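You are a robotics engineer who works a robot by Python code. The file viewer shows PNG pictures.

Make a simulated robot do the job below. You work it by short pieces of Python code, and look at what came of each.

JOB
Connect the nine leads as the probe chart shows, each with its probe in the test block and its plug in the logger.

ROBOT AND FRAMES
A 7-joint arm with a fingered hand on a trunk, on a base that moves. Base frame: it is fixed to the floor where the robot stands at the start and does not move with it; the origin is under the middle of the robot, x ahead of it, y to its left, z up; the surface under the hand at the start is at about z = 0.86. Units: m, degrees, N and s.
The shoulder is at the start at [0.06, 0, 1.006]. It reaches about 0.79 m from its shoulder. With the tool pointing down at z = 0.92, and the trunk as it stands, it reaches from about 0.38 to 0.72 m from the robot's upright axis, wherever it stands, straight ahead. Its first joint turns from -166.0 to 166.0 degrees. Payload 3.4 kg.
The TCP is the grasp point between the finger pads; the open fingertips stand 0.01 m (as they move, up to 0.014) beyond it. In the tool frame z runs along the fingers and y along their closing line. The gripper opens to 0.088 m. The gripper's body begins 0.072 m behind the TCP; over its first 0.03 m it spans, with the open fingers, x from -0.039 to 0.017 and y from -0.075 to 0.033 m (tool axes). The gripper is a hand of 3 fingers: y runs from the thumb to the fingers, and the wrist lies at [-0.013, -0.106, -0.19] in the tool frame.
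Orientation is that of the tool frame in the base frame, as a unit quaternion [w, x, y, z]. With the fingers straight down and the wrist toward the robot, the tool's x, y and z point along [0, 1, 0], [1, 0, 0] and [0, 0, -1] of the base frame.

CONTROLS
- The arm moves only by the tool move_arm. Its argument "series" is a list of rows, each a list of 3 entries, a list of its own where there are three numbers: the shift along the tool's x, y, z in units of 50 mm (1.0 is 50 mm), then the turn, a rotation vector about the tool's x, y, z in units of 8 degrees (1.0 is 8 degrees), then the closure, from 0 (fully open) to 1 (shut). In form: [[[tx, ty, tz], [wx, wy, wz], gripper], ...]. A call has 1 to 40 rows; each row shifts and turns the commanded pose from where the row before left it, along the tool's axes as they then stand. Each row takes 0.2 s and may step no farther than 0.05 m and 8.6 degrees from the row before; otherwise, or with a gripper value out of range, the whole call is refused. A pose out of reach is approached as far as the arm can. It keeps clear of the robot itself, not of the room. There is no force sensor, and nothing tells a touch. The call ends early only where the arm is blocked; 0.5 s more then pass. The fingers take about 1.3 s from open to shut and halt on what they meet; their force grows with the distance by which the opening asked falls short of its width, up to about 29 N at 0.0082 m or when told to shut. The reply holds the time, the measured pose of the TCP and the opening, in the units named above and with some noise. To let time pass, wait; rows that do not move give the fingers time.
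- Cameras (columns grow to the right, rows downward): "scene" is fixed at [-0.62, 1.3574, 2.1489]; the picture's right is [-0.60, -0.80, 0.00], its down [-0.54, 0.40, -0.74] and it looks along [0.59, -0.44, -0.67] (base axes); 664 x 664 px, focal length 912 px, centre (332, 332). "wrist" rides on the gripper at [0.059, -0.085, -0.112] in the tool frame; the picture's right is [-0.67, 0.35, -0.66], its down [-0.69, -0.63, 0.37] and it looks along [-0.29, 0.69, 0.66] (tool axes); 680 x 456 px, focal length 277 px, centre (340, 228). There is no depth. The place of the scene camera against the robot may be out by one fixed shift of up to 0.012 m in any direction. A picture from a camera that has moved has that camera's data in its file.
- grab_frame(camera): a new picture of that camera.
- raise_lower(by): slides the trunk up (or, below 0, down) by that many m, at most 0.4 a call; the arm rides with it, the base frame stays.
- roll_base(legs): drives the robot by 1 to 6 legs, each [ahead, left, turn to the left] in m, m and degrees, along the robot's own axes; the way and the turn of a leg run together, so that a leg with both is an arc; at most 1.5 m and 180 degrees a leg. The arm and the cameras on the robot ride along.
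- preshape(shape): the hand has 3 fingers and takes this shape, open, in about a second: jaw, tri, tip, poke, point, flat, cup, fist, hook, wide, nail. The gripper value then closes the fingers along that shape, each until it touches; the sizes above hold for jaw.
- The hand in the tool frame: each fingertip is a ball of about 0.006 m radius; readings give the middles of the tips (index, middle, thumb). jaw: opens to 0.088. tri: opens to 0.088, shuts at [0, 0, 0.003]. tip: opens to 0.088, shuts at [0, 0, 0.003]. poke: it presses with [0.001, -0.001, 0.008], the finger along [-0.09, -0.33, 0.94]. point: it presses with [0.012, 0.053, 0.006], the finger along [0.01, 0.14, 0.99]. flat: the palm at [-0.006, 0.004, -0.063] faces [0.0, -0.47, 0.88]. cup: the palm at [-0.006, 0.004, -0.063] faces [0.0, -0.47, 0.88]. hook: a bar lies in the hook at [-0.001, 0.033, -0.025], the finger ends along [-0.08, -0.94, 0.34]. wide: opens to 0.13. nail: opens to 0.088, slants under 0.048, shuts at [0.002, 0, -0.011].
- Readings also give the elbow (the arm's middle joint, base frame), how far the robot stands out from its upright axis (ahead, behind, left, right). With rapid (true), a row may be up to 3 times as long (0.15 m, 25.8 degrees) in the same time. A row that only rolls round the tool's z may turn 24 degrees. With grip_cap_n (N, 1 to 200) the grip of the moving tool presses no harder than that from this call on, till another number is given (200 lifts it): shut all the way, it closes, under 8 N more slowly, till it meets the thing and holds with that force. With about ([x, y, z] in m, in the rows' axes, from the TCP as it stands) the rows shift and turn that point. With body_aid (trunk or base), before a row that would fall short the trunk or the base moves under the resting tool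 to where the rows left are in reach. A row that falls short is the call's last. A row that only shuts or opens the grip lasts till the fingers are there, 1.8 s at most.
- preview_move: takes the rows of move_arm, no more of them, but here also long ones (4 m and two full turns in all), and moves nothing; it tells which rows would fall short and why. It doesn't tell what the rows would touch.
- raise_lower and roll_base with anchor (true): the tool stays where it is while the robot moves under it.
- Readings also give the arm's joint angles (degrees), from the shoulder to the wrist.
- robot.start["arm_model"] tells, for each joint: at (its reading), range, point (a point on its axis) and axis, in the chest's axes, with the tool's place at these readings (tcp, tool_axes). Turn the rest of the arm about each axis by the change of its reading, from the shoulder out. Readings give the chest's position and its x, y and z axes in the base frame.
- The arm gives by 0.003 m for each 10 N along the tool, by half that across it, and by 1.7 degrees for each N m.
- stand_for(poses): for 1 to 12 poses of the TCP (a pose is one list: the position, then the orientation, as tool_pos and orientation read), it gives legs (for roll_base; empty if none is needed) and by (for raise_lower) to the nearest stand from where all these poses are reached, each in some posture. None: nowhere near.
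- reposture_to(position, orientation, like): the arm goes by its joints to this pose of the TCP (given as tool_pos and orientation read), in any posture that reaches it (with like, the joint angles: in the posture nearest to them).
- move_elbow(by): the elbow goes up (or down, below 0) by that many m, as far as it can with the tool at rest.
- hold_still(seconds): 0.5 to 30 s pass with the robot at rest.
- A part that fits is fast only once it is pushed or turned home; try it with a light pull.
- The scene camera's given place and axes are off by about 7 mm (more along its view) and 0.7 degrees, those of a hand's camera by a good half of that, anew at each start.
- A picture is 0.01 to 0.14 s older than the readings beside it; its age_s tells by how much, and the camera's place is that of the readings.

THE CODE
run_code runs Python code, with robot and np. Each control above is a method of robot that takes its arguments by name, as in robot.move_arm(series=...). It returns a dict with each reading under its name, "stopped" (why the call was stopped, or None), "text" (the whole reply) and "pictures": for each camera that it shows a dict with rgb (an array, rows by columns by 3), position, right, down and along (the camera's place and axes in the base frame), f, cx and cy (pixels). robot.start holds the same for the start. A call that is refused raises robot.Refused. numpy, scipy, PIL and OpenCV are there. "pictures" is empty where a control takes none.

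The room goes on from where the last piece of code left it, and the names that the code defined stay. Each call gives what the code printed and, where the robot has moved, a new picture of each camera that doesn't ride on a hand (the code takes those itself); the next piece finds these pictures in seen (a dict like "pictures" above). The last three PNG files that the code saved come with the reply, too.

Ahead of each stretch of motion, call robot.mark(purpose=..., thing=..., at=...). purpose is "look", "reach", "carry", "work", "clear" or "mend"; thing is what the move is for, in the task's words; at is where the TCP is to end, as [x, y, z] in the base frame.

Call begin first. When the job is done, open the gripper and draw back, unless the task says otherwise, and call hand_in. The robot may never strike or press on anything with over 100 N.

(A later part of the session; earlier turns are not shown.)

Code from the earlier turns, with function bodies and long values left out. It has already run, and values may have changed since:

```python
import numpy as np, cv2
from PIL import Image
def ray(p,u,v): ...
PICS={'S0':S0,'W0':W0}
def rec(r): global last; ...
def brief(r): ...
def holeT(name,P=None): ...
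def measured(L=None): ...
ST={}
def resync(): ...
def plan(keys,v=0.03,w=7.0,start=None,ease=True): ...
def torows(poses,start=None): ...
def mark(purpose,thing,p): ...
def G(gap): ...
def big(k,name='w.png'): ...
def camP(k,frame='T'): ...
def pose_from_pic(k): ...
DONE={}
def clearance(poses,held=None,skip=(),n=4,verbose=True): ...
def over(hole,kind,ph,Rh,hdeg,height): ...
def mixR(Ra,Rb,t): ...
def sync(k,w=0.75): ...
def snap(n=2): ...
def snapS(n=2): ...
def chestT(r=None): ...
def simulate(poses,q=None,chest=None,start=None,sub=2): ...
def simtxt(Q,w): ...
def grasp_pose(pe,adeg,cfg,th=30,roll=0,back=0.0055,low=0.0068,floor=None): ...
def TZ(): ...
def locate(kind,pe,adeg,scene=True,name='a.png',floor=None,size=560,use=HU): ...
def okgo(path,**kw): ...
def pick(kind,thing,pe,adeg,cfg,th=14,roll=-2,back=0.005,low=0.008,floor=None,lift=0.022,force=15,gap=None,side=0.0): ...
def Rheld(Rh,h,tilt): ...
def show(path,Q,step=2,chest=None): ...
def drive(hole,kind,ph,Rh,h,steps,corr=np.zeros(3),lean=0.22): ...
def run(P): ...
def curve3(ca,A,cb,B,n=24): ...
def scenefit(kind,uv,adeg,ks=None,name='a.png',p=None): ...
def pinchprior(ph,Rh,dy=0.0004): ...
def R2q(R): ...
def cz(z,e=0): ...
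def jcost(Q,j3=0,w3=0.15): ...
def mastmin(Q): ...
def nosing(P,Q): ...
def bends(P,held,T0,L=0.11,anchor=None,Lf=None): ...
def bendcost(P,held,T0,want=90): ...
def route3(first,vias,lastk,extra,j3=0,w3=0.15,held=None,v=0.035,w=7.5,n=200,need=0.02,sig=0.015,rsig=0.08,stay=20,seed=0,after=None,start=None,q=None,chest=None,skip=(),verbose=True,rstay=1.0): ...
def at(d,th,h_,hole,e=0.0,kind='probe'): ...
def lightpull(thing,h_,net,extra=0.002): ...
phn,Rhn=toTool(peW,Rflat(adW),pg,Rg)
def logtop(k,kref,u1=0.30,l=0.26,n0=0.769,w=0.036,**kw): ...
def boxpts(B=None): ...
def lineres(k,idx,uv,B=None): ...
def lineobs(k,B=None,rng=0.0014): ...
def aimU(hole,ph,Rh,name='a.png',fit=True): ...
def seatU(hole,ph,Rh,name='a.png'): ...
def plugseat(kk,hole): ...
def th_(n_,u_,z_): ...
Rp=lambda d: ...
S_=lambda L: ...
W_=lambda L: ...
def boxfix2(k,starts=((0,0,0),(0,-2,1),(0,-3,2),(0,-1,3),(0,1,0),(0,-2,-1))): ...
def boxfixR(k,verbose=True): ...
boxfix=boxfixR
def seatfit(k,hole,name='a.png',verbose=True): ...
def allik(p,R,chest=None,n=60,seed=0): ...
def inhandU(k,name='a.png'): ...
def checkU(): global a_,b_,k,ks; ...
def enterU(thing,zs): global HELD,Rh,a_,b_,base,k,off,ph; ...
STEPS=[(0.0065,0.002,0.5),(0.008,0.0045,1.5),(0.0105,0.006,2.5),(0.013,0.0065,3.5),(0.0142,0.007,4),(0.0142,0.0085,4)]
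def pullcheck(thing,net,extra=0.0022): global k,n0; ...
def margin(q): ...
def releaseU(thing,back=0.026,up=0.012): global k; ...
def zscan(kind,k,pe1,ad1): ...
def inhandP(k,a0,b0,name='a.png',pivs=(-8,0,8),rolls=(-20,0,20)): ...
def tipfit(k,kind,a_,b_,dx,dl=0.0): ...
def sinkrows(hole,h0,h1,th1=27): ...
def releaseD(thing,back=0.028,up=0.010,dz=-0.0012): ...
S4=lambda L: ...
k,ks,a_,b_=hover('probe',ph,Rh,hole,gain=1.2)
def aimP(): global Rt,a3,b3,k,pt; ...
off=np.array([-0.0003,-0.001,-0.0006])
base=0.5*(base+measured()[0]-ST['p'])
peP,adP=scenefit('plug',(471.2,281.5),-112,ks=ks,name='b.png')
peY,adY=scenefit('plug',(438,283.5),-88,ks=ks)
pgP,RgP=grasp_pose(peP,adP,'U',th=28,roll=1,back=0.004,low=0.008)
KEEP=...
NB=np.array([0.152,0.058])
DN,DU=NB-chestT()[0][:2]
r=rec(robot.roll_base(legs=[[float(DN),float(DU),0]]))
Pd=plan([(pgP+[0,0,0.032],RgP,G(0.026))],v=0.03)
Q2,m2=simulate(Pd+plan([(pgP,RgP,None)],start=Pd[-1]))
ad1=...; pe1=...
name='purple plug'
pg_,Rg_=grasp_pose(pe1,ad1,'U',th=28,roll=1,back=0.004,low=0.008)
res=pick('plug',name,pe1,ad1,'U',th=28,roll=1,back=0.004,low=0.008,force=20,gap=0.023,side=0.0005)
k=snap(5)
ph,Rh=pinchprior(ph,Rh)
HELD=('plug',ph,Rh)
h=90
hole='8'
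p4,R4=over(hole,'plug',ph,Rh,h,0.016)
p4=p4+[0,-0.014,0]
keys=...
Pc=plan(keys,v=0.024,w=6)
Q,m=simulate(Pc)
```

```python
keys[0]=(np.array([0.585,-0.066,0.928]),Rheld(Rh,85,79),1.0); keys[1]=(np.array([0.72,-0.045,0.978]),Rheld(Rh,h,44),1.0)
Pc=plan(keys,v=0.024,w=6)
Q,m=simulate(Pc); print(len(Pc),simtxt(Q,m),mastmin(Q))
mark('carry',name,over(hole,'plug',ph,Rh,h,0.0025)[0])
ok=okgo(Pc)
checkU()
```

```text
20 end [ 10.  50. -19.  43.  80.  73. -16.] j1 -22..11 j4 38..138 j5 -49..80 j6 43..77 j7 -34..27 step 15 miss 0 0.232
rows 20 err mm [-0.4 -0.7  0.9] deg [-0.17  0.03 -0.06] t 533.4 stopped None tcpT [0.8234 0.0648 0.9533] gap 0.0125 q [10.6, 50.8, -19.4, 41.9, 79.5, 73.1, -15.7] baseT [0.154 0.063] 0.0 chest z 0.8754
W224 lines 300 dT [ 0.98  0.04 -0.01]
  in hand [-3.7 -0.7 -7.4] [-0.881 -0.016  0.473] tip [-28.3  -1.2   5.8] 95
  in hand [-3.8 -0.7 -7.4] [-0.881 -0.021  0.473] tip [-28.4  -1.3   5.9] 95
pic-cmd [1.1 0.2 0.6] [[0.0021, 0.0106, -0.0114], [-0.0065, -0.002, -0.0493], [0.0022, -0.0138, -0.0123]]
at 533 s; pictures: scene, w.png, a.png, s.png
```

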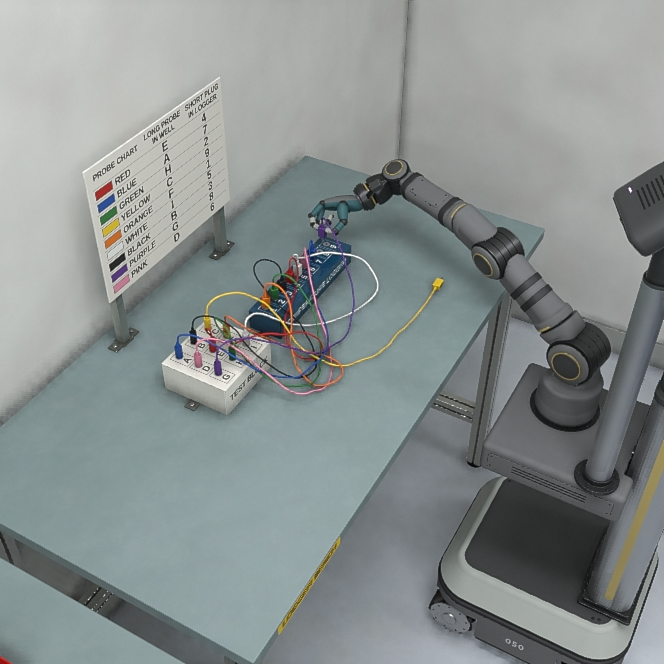

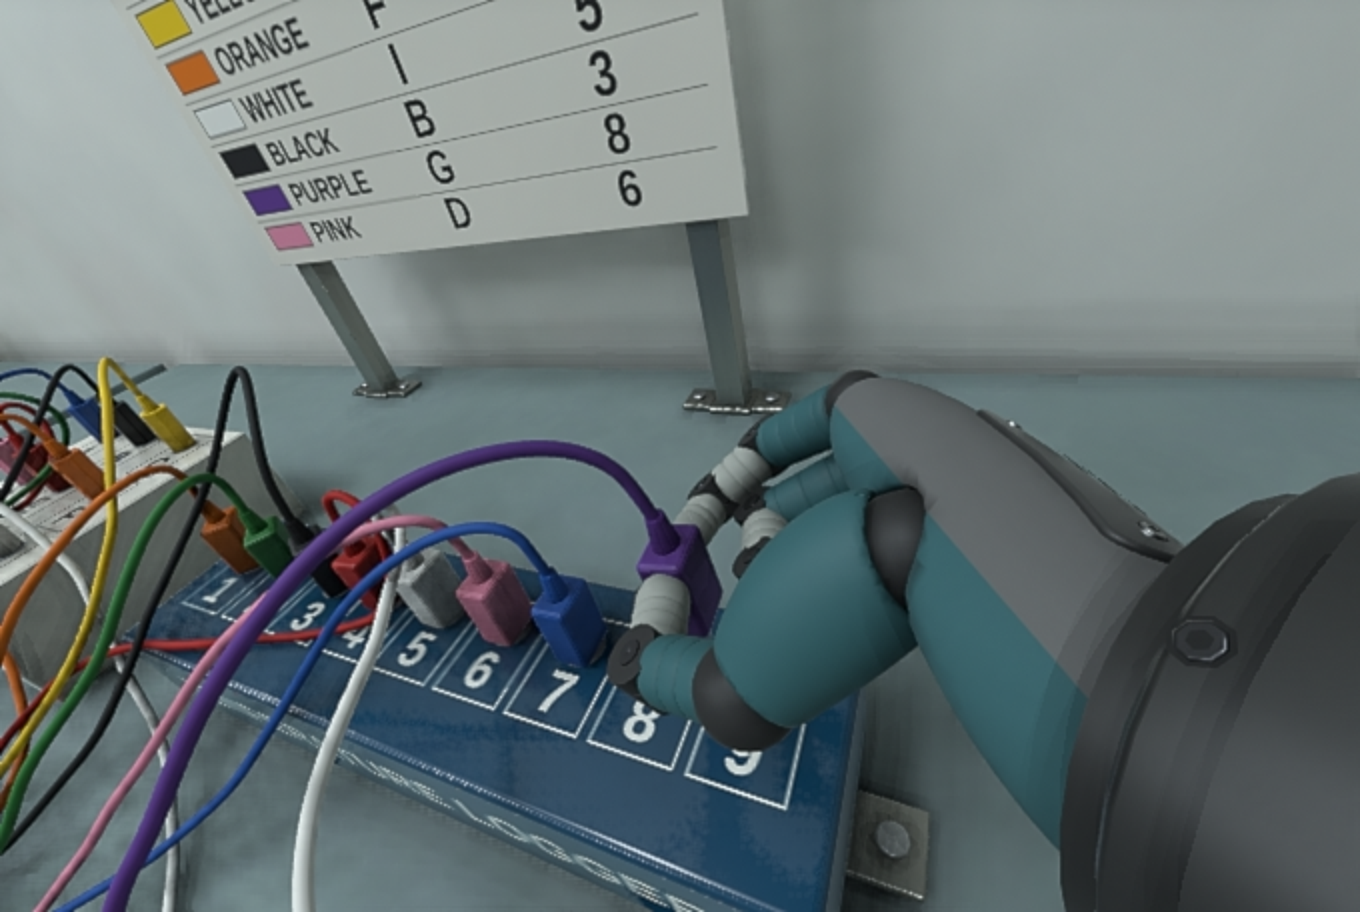

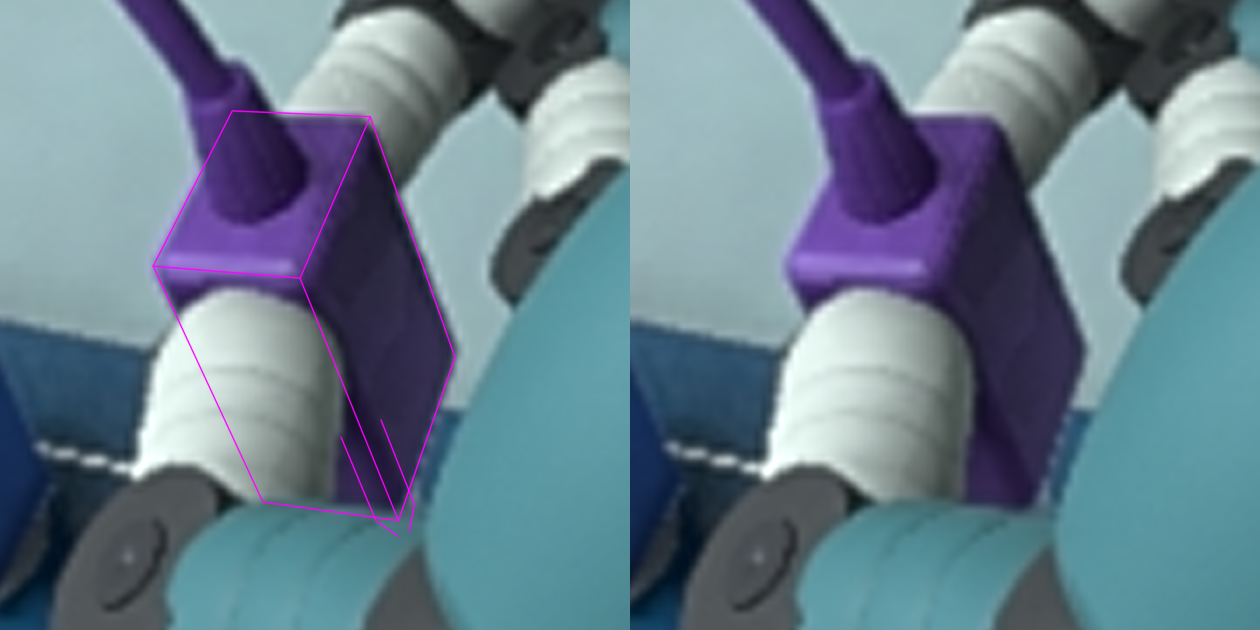

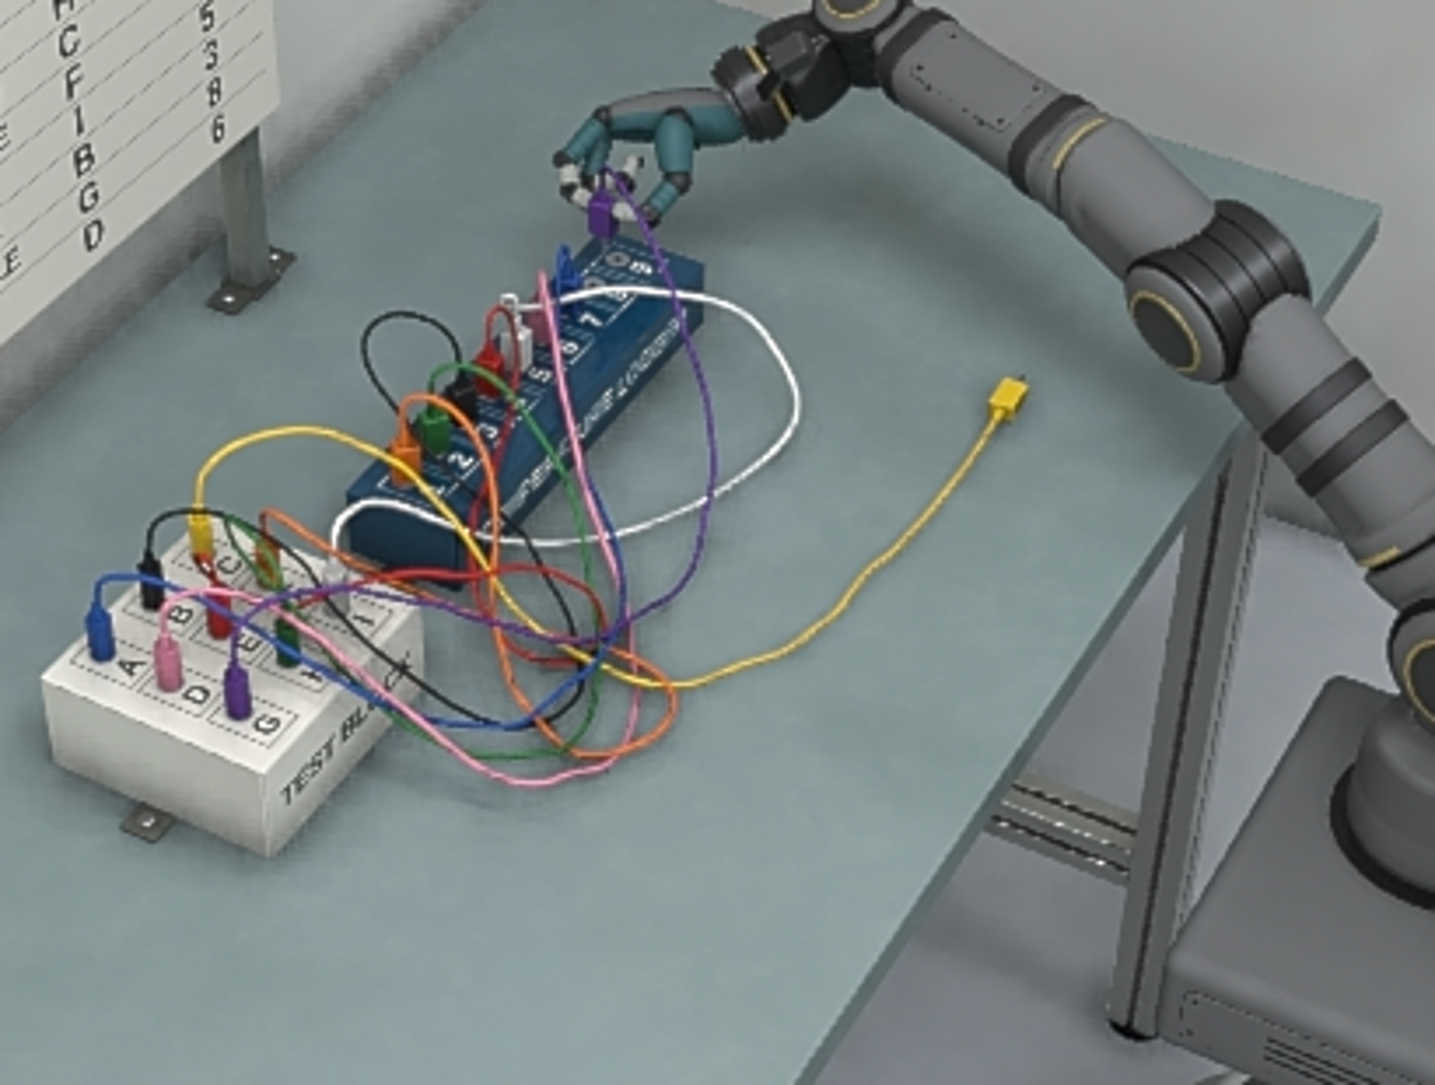

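```python
ph,Rh=a_,b_; HELD=('plug',ph,Rh); sync(k,0.9)
p5,R5=over(hole,'plug',ph,Rh,h,0.0025)
Pq=plan([(p5+[0,-0.004,0.005],R5,1.0),(p5,R5,1.0)],v=0.008); clearance(Pq,HELD)
mark('carry',name,p5)
okgo(Pq,fuse=0); k,a_,b_=aimU(hole,ph,Rh)
```

```text
clear: logger 2mm pin@3, in 7 15mm body@3, blue arch 20mm body@3, tail 7 21mm body@3
rows 4 err mm [-1.5  0.5  1.3] deg [-0.02  0.13  0.31] t 534.5 stopped None tcpT [0.8217 0.0805 0.9417] gap 0.0125 q [9.7, 49.1, -16.9, 49.0, 82.2, 71.3, -18.6] baseT [0.154 0.063] 0.0 chest z 0.8754
W225 lines 302 dT [ 0.01 -0.37  0.48]
  in hand [-3.7 -0.7 -7.4] [-0.881 -0.016  0.474] tip [-28.3  -1.2   5.8] 81
  in hand [-3.6 -0.9 -7.5] [-0.88  -0.019  0.474] tip [-28.2  -1.4   5.8] 82
  in hand [-3.7 -0.8 -7.4] [-0.88  -0.02   0.474] tip [-28.3  -1.4   5.8] 82
W225 pic-cmd [-0.7  0.5  1.1] meas-cmd [-1.5  0.5  1.3] tip - hole [-0.8  0.5  3.7] axis [-0.002 -0.001 -1.   ] theta 28.3
at 534 s; pictures: scene, a.png
```

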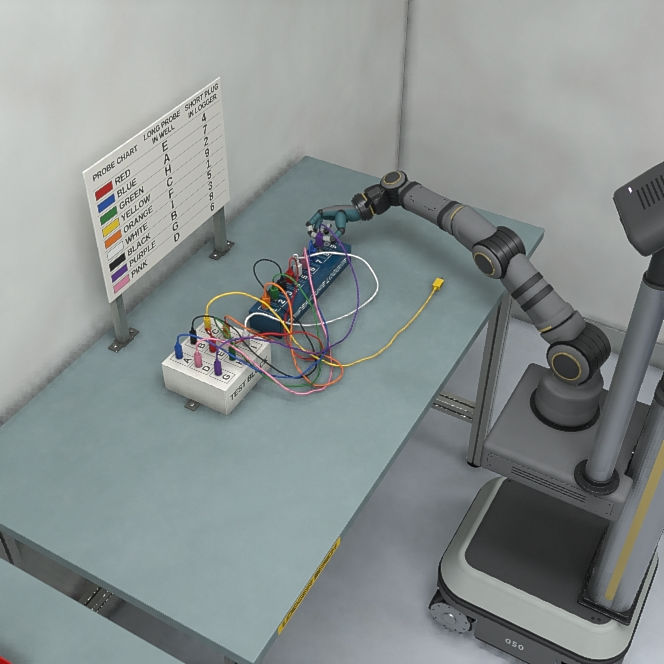

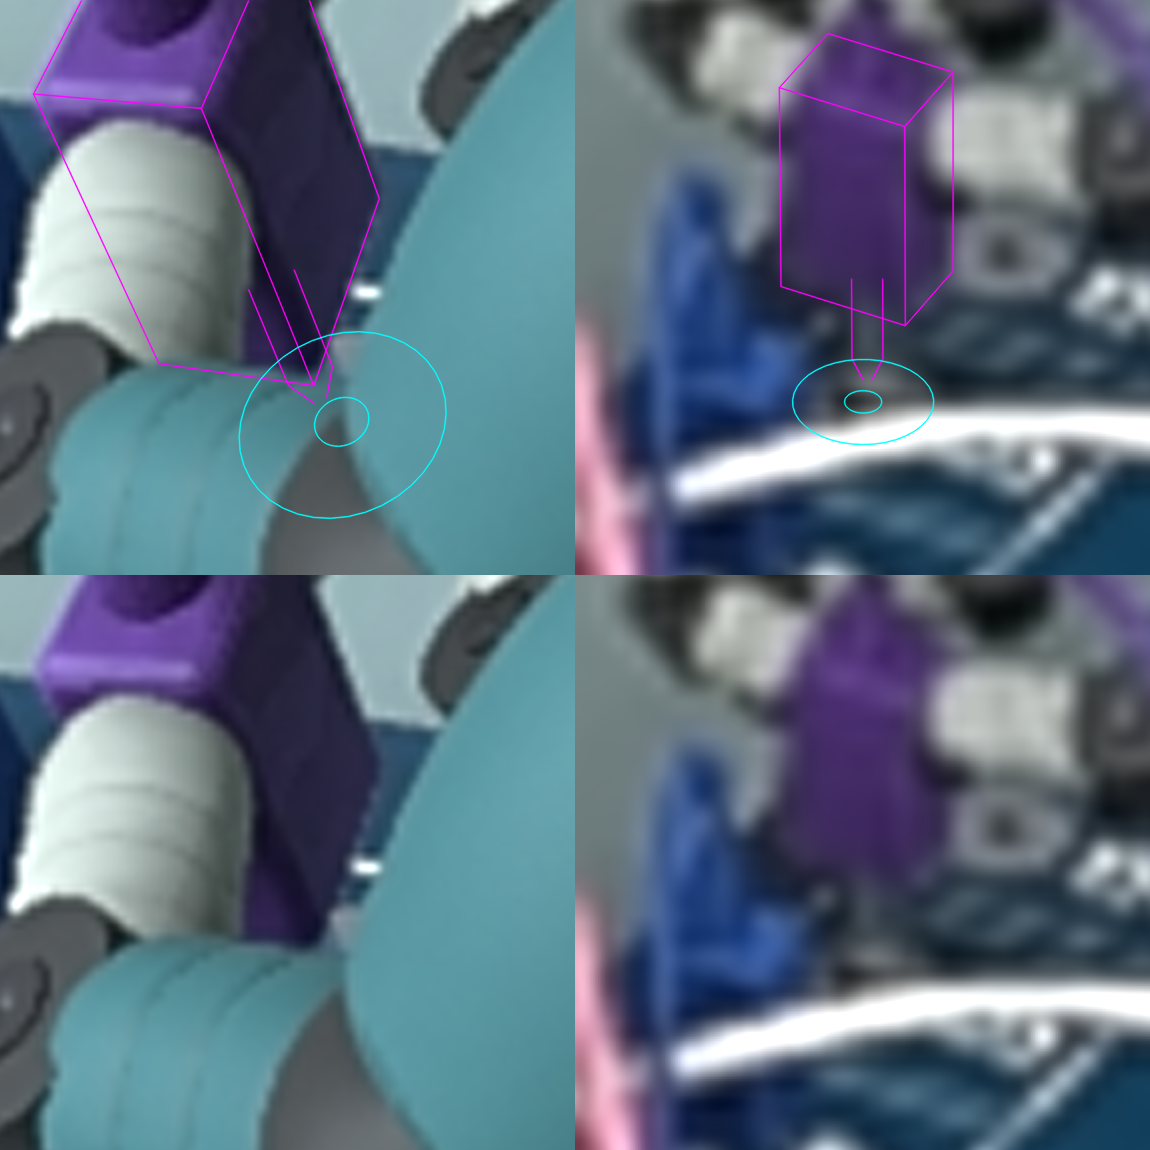

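```python
enterU(name,(0.002,0.0015,0.0,-0.003,-0.0057)); print(STEPS)
```

```text
base [-1.5  0.5  1.3] off [-0.7  0.5  1.1]
lag [-0.6 -0.3  1.8] [0.01 0.01 0.43] t 535.8 stopped None tcpT [0.8242 0.0792 0.9324] gap 0.0123 q [9.8, 49.5, -16.5, 50.0, 82.5, 70.8, -20.2] baseT [0.154 0.063] 0.0 chest z 0.8755
[[0.0025, 0.0107, -0.0121], [-0.0065, -0.002, -0.0493], [0.0035, -0.0131, -0.0117]]
W226 lines 277 dT [-0.44  0.42 -0.29]
  in hand [-3.1 -0.8 -7.8] [-0.87   0.008  0.493] tip [-27.4  -0.6   6. ] 78
  in hand [-3.1 -0.8 -7.8] [-0.869  0.01   0.495] tip [-27.4  -0.5   6.1] 79
  in hand [-3.1 -0.8 -7.8] [-0.869  0.012  0.495] tip [-27.3  -0.5   6. ] 77
W226 pic-cmd [-1.   0.6  1.3] meas-cmd [-0.6 -0.3  1.8] tip - hole [ 0.6  0.7 -4.8] axis [ 0.028  0.023 -0.999] theta 29.6
[(0.0065, 0.002, 0.5), (0.008, 0.0045, 1.5), (0.0105, 0.006, 2.5), (0.013, 0.0065, 3.5), (0.0142, 0.007, 4), (0.0142, 0.0085, 4)]
at 536 s; pictures: scene, a.png
```

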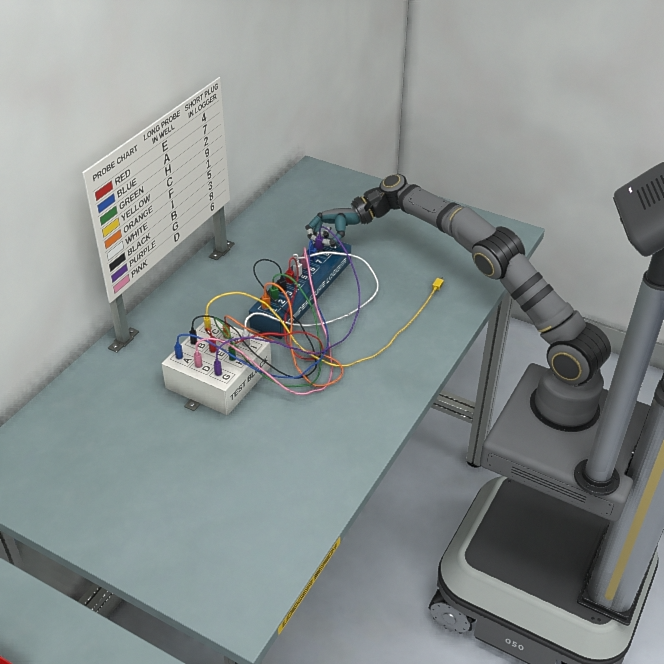

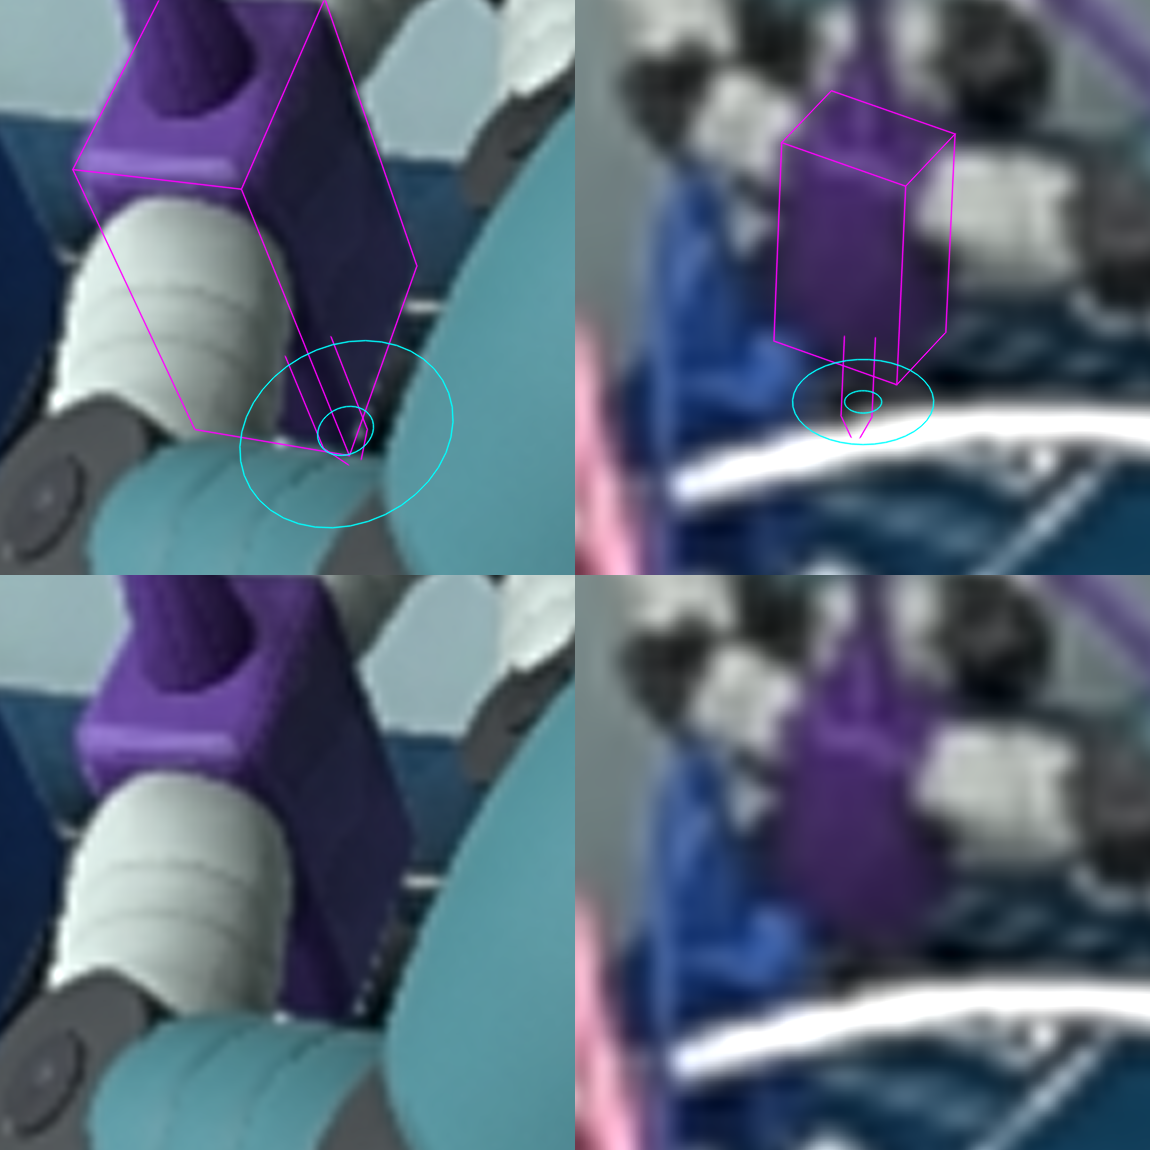

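```python
P=drive(hole,'plug',ph,Rh,h,STEPS,-off)
print(robot.preview_move(series=torows(P))['text'].split('\n')[0])
mark('work',name,P[-1][0]); run(P); k=snap(6); boxfix(k); seatfit(k,hole)
print('pic-cmd-off',((pose_from_pic(k)[0]-ST['p']-off)*1e3).round(1),'meas-cmd-base',((measured()[0]-ST['p']-base)*1e3).round(1))
```

```text
every row is in reach
lag [-1.7 -0.2  7.1] [ 0.05 -0.51 -0.11] t 537.4 stopped None tcpT [0.8229 0.081  0.9212] gap 0.0135 q [8.3, 48.5, -17.5, 52.3, 80.6, 68.6, -22.5] baseT [0.154 0.063] 0.0 chest z 0.8755
[[0.0025, 0.0107, -0.0121], [-0.0065, -0.002, -0.0493], [0.0028, -0.0133, -0.013]]
W227 lines 244 dT [ 0.2  -0.21  1.35]
 face - hole [-0.4  0.9  0.6] top [-0.9  0.6  0.6] [ 0.018  0.008 -1.   ] 79
 face - hole [-0.5  0.6  1.5] top [-0.3  0.3  1.5] [-0.005  0.01  -1.   ] 58
 face - hole [-0.3  0.7  1.5] top [-0.3  0.3  1.5] [ 0.     0.014 -1.   ] 58
 face - hole [-0.6  0.8  1.5] top [-0.3  0.2  1.5] [-0.011  0.024 -1.   ] 52
pic-cmd-off [-0.5 -0.7  6.2] meas-cmd-base [-0.2 -0.7  5.8]
at 537 s; pictures: scene, a.png
```

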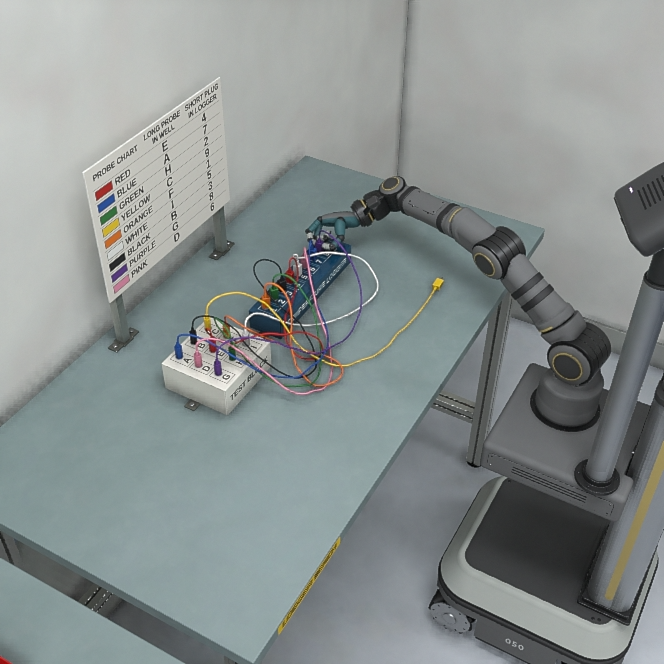

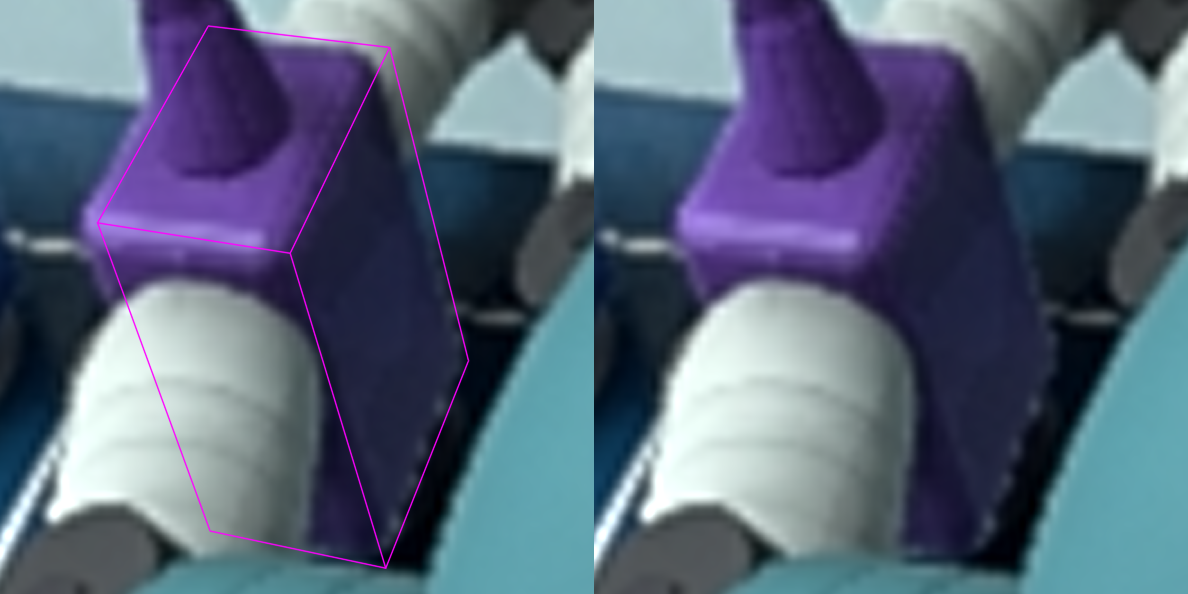

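```python
pullcheck(name,0.0060)
```

```text
lag [-0.7  0.6  0.3] [ 0.04 -0.04 -0.01] t 538.2 stopped None tcpT [0.8241 0.0805 0.921 ] gap 0.0125 q [8.3, 48.4, -17.6, 51.7, 80.0, 69.0, -21.5] baseT [0.154 0.063] 0.0 chest z 0.8765
[[0.0025, 0.0107, -0.0121], [-0.0065, -0.002, -0.0493], [0.0023, -0.013, -0.0123]]
W228 lines 263 dT [-0.06 -0.14 -0.54]
 face - hole [-0.5  0.7  0.1] top [-0.6  0.6  0.1] [ 0.002  0.005 -1.   ] 74
 face - hole [-0.2  0.7 -0.2] top [-0.3  0.8 -0.2] [ 0.003 -0.004 -1.   ] 68
 face - hole [-0.4  0.7  1.2] top [-0.   0.1  1.2] [-0.013  0.023 -1.   ] 58
 face - hole [-0.5  0.6  1.4] top [-0.2 -0.   1.4] [-0.011  0.023 -1.   ] 58
pic-cmd-off [-0.2  0.3 -1. ] meas-cmd-base [ 0.8  0.1 -1. ]
at 538 s; pictures: scene, a.png
```

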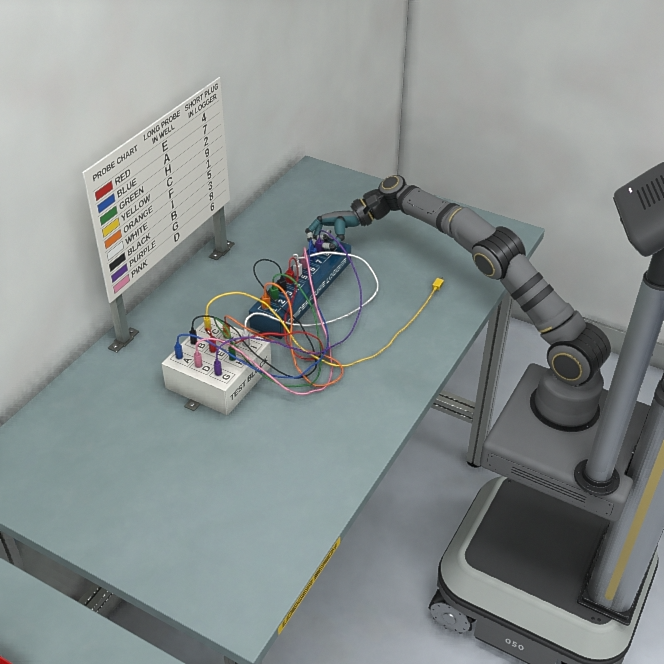

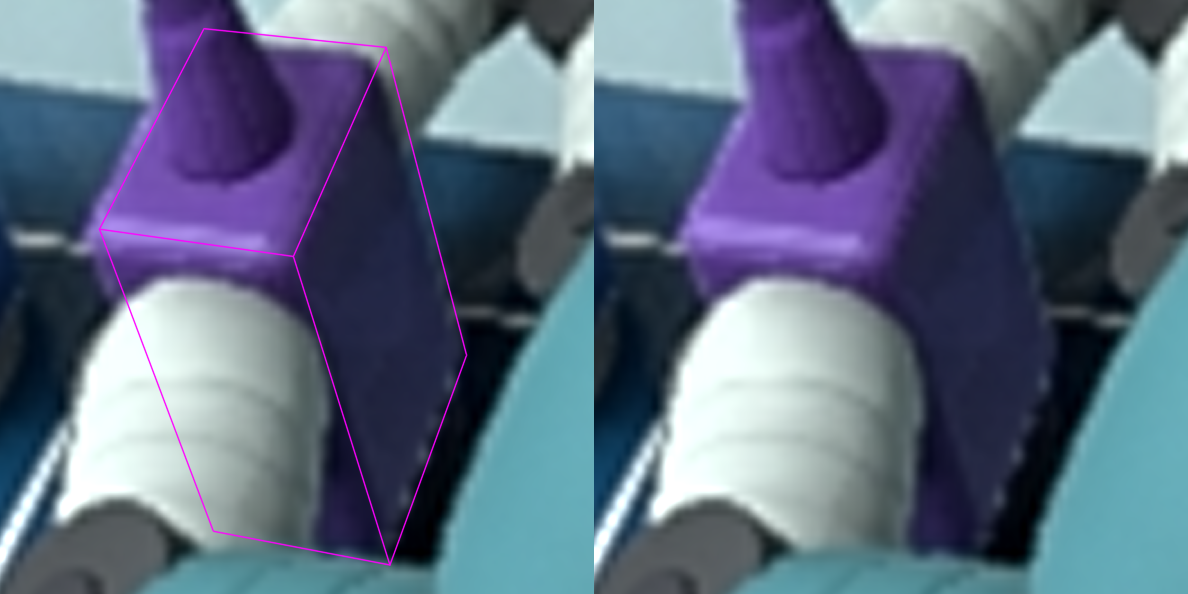

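```python
DONE['8']='purple'; HELD=None
releaseU(name)
ks=snapS(4); Image.fromarray(PICS[ks]['rgb']).crop((150,170,560,480)).resize((1435,1085),Image.BICUBIC).save('s.png')
```

```text
rows 6 err mm [-1.4  0.7 -0.3] deg [-0.05 -0.03 -0.01] t 540.8 stopped None tcpT [0.8232 0.0541 0.9311] gap 0.0251 q [12.0, 51.2, -17.7, 45.2, 79.4, 72.5, -18.9] baseT [0.154 0.063] 0.0 chest z 0.8767
W229 lines 248 dT [-0.06 -0.55  0.66]
 face - hole [-0.3  0.3  0.6] top [-0.7  0.1  0.6] [ 0.014  0.007 -1.   ] 102
 face - hole [-0.2  0.3  0.6] top [-0.7  0.2  0.6] [ 0.017  0.005 -1.   ] 102
 face - hole [-0.1  0.4  0.4] top [-0.5  0.3  0.4] [ 0.014  0.004 -1.   ] 101
 face - hole [-0.1  0.5  0.4] top [-0.5  0.3  0.4] [ 0.013  0.005 -1.   ] 101
at 541 s; pictures: scene, a.png, w.png, s.png
```

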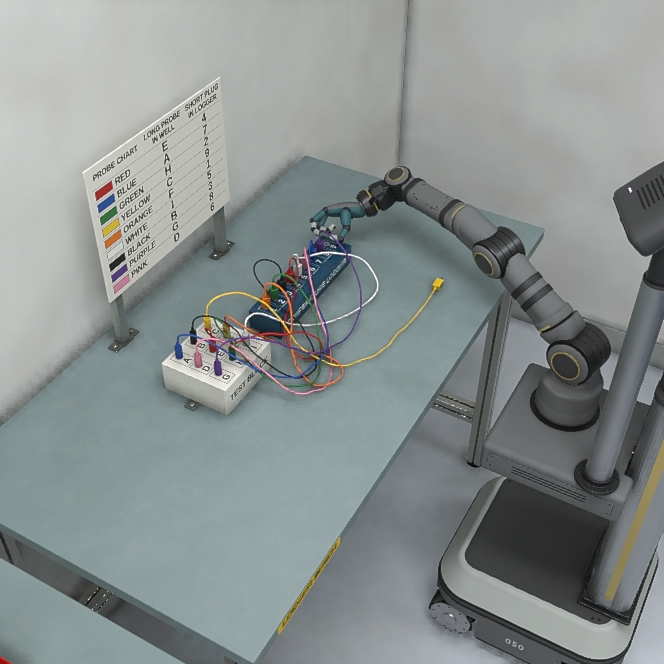

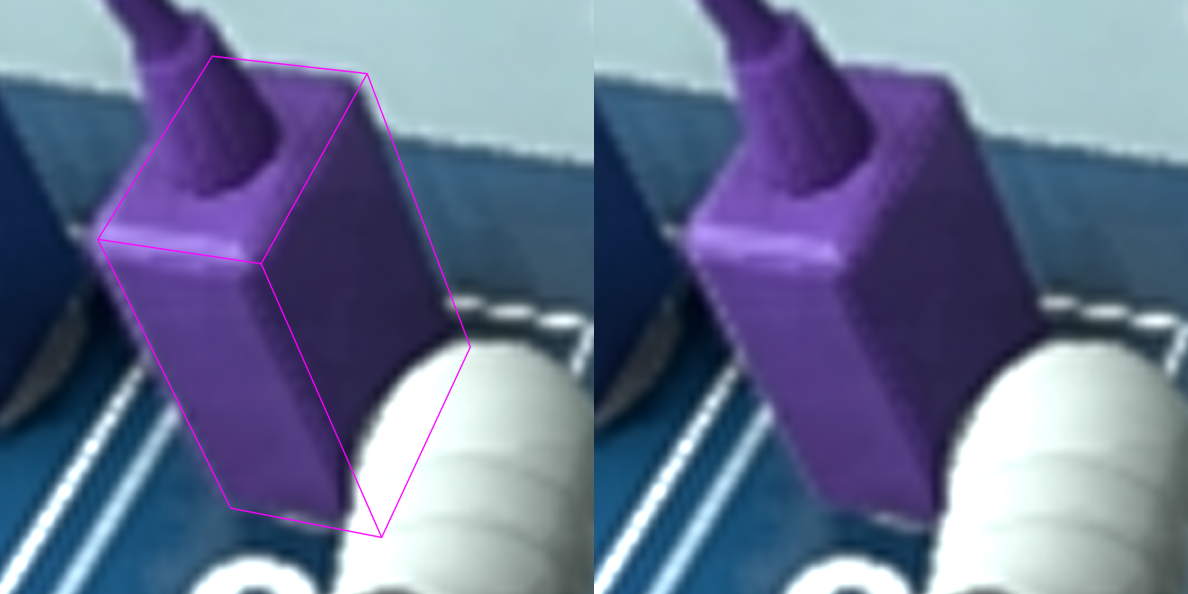

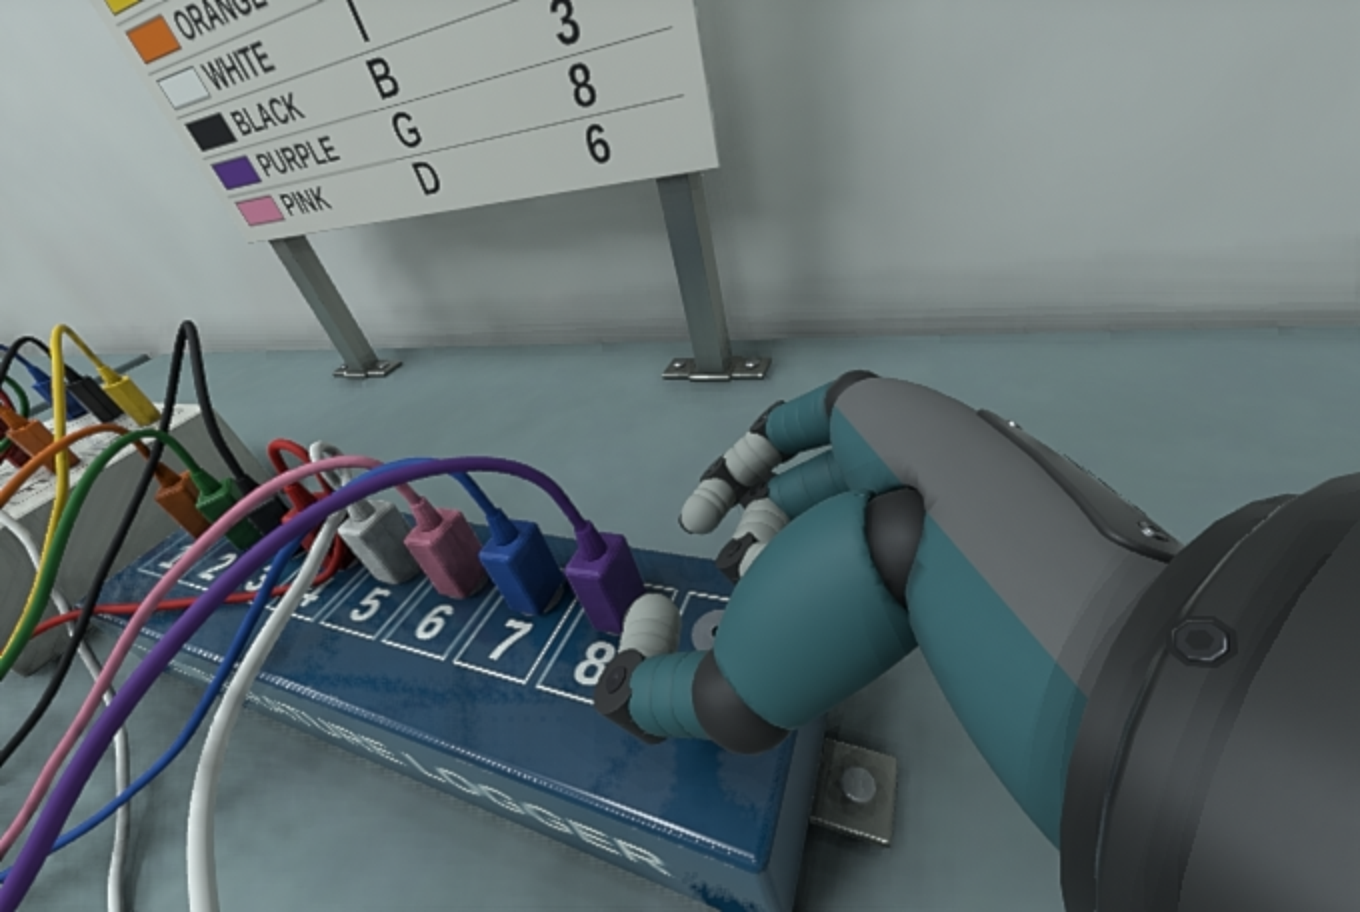

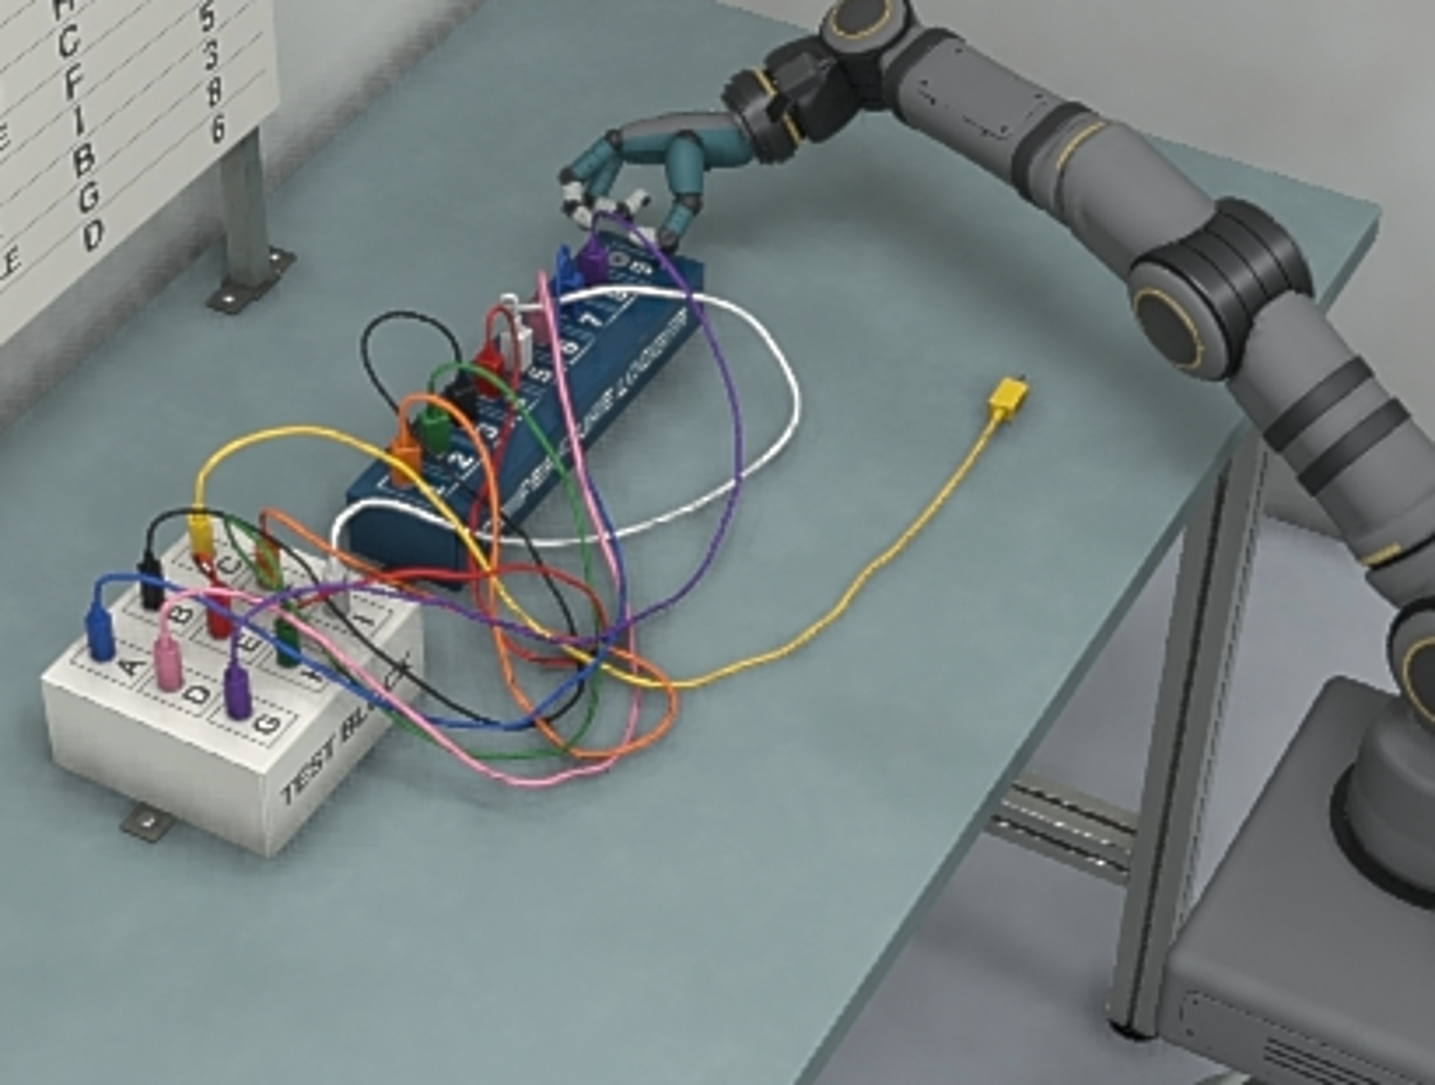

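```python
cw=camP(k); cs=camP(ks)
A=np.array([(588,535),(560,495),(520,470),(470,463),(420,470),(360,492),(300,525),(240,578),(180,645),(120,718),(60,805),(5,900)])/2
S2=lambda P:(np.array(P,float)/3.5+[150,170])
B=S2([(597,235),(600,218),(612,213),(635,228),(660,255),(690,295),(715,345),(733,410),(739,470),(728,525)])
print(curve3(cw,A,cs,B,n=14).round(3))
Aw=np.array([(335,515),(305,565),(265,640),(225,720),(205,800),(200,900)])/2
Bw=S2([(560,299),(610,290),(660,291),(720,300),(765,335),(795,390),(795,430)])
print(curve3(cw,Aw,cs,Bw,n=10).round(3))
def ontable(P):
    o=[]
    for uv in S2(P):
        d=ray(cs,*uv); o.append(cs['position']+d*(TZ()+0.003-cs['position'][2])/d[2])
    return np.array(o)
Y=ontable([(995,425),(940,505),(870,570),(830,625),(780,655),(700,682),(660,686),(610,675),(565,650)]); print(Y.round(3), np.cumsum(np.linalg.norm(np.diff(Y,axis=0),axis=1)).round(3))
peY,adY=scenefit('plug',None,adY,ks=ks,p=peY)
print(holeT('C'),holeT('9'))
```

```text
[[0.821 0.071 0.949]
 [0.801 0.105 0.978]
 [0.814 0.065 0.965]
 [0.801 0.088 0.984]
 [0.778 0.098 0.987]
 [0.759 0.105 0.982]
 [0.743 0.111 0.974]
 [0.727 0.117 0.965]]
[[0.803 0.148 0.956]
 [0.786 0.134 0.959]
 [0.768 0.122 0.959]
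 [0.749 0.111 0.958]
 [0.731 0.095 0.952]]
[[0.559 0.017 0.863]
 [0.555 0.106 0.863]
 [0.566 0.181 0.863]
 [0.565 0.237 0.863]
 [0.579 0.275 0.863]
 [0.608 0.319 0.863]
 [0.627 0.333 0.863]
 [0.657 0.34  0.863]
 [0.69  0.335 0.863]] [0.088 0.165 0.221 0.261 0.314 0.337 0.368 0.402]
plug [([0.5605, -0.0052, 0.8656], np.float64(-89.2), 42), ([0.5605, -0.0051, 0.8656], np.float64(-88.6), 41)]
[0.87489133 0.43095069 0.92965266] [0.82342514 0.04015019 0.90962227]
at 541 s; pictures: a.png
```

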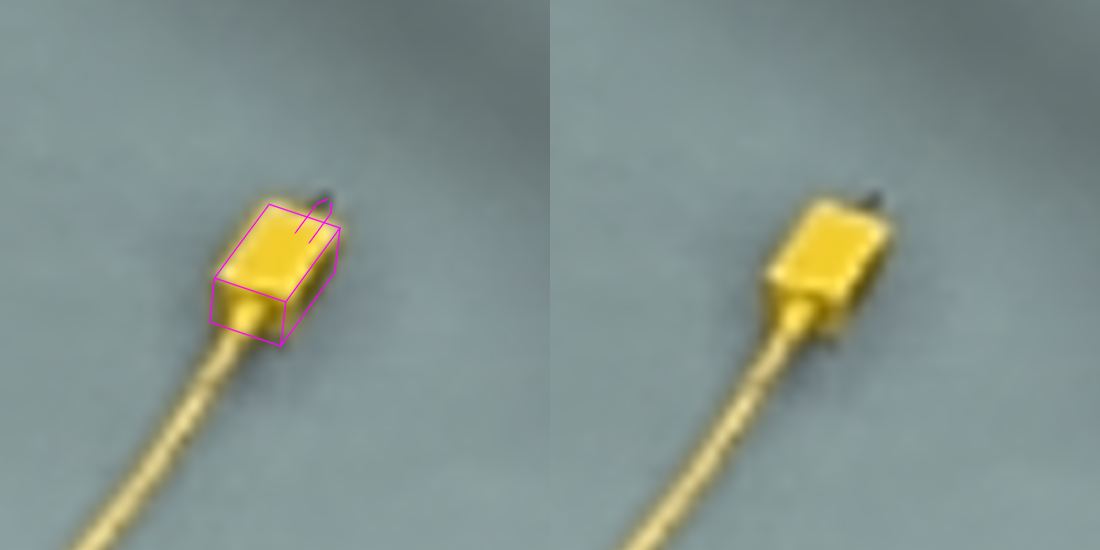

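```python
KEEP+=[('purple 8 arch',np.array([0.70,0.078,0.0]),np.array([0.815,0.13,0.99])),('white bow',np.array([0.645,0.085,0.0]),np.array([0.72,0.15,0.955]))]
name='yellow plug'
pgY,RgY=grasp_pose(peY,adY,'U',th=28,roll=1,back=0.004,low=0.008)
R0_=ST['R'].copy(); p0_=ST['p'].copy()
vs=[(np.array([0.795,0.018,0.955]),mixR(R0_,RgY,0.17)),(np.array([0.68,-0.008,0.955]),mixR(R0_,RgY,0.6))]
Pth,Q,c=route3([],vs,[(pgY+[0.008,0,0.045],RgY,G(0.026)),(pgY+[0,0,0.032],RgY,G(0.026))],nosing,n=250,need=0.025,v=0.033,w=7.5)
show(Pth,Q); cl=clearance(Pth,n=6)
print(robot.preview_move(series=torows(Pth))['text'])
```

```text
route 15 rows cost 17.1 extra 0.0 short 0.0 nudges [[-1.0, 9.0, -8.0], [-8.0, 10.0, -6.0]] [10.  8.]
end [-11. -23.  -8. 131. -45.  39.  20.] j1 -18..11 j4 51..131 j5 -45..79 j6 39..70 j7 -28..20 step 13 miss 0 elbow [0.15 0.05 1.13] mast 0.24
[0.819 0.048 0.935] h 87 dip 34 [ 11.  47. -19.  51.  79.  70. -21.] [0.42 0.01 1.03]
[0.784 0.023 0.947] h 77 dip 45 [  4.  30. -25.  72.  71.  60. -27.] [0.37 0.04 1.09]
[0.733 0.01  0.949] h 77 dip 59 [ -4.  18. -30.  83.  55.  55. -28.] [0.32 0.05 1.12]
[0.685 0.003 0.949] h 82 dip 73 [-12.   8. -33.  91.  34.  52. -23.] [0.28 0.06 1.13]
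[ 0.648 -0.001  0.947] h 74 dip 87 [-18.  -3. -31. 100.   9.  46. -13.] [0.23 0.05 1.14]
[ 0.621 -0.004  0.938] h -87 dip 79 [-18. -11. -23. 109. -15.  43.  -0.] [0.2  0.05 1.14]
[ 0.59  -0.007  0.92 ] h -88 dip 65 [-14. -18. -12. 121. -37.  42.  13.] [0.17 0.05 1.14]
[ 0.561 -0.007  0.89 ] h -87 dip 62 [-11. -23.  -8. 131. -45.  39.  20.] [0.15 0.05 1.13]
clear: in 8 12mm itip@0, tail 8 18mm itip@0, logger 23mm mpip@0, purple 8 arch 27mm ttip@0, table 32mm itip@14, in 7 44mm itip@0
every row is in reach
fingertips at the last pose, as now bent (base frame): [[0.529, 0.236, 0.899], [0.506, 0.232, 0.929], [0.494, 0.221, 0.9]]
at 541 s; pictures: scene
```

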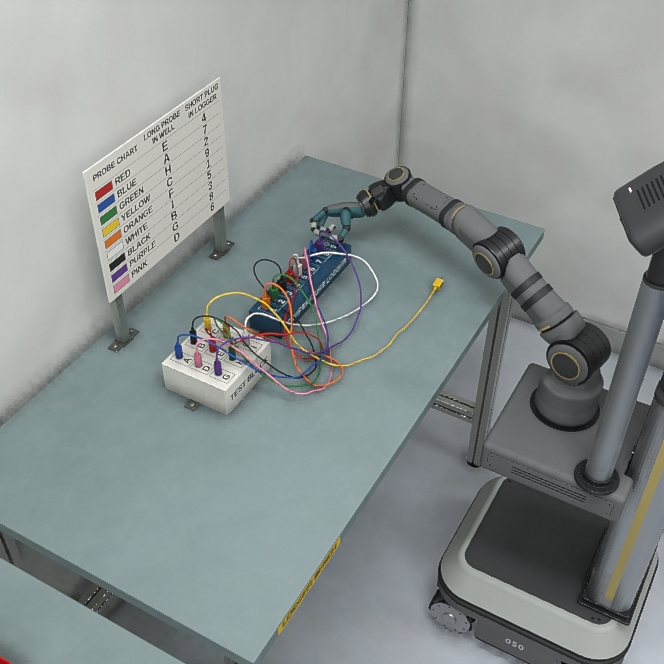

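```python
mark('reach',name,pgY)
if okgo(Pth):
    k,pe1,ad1=locate('plug',peY,adY); big(k)
```

```text
rows 15 err mm [-0.1  1.4 -1.3] deg [-0.05 -0.13 -0.01] t 545.0 stopped None tcpT [ 0.5614 -0.0066  0.8894] gap 0.0262 q [-13.5, -22.4, -10.1, 131.3, -46.4, 38.9, 21.4] baseT [0.154 0.063] 0.0 chest z 0.8768
W230 rings 0 pic-cmd [-0.2  1.8 -1.2] end [ 0.5606 -0.0047  0.8656] -86.8 moved [0.  0.4] 2.3 score 99
at 545 s; pictures: scene, a.png, w.png
```

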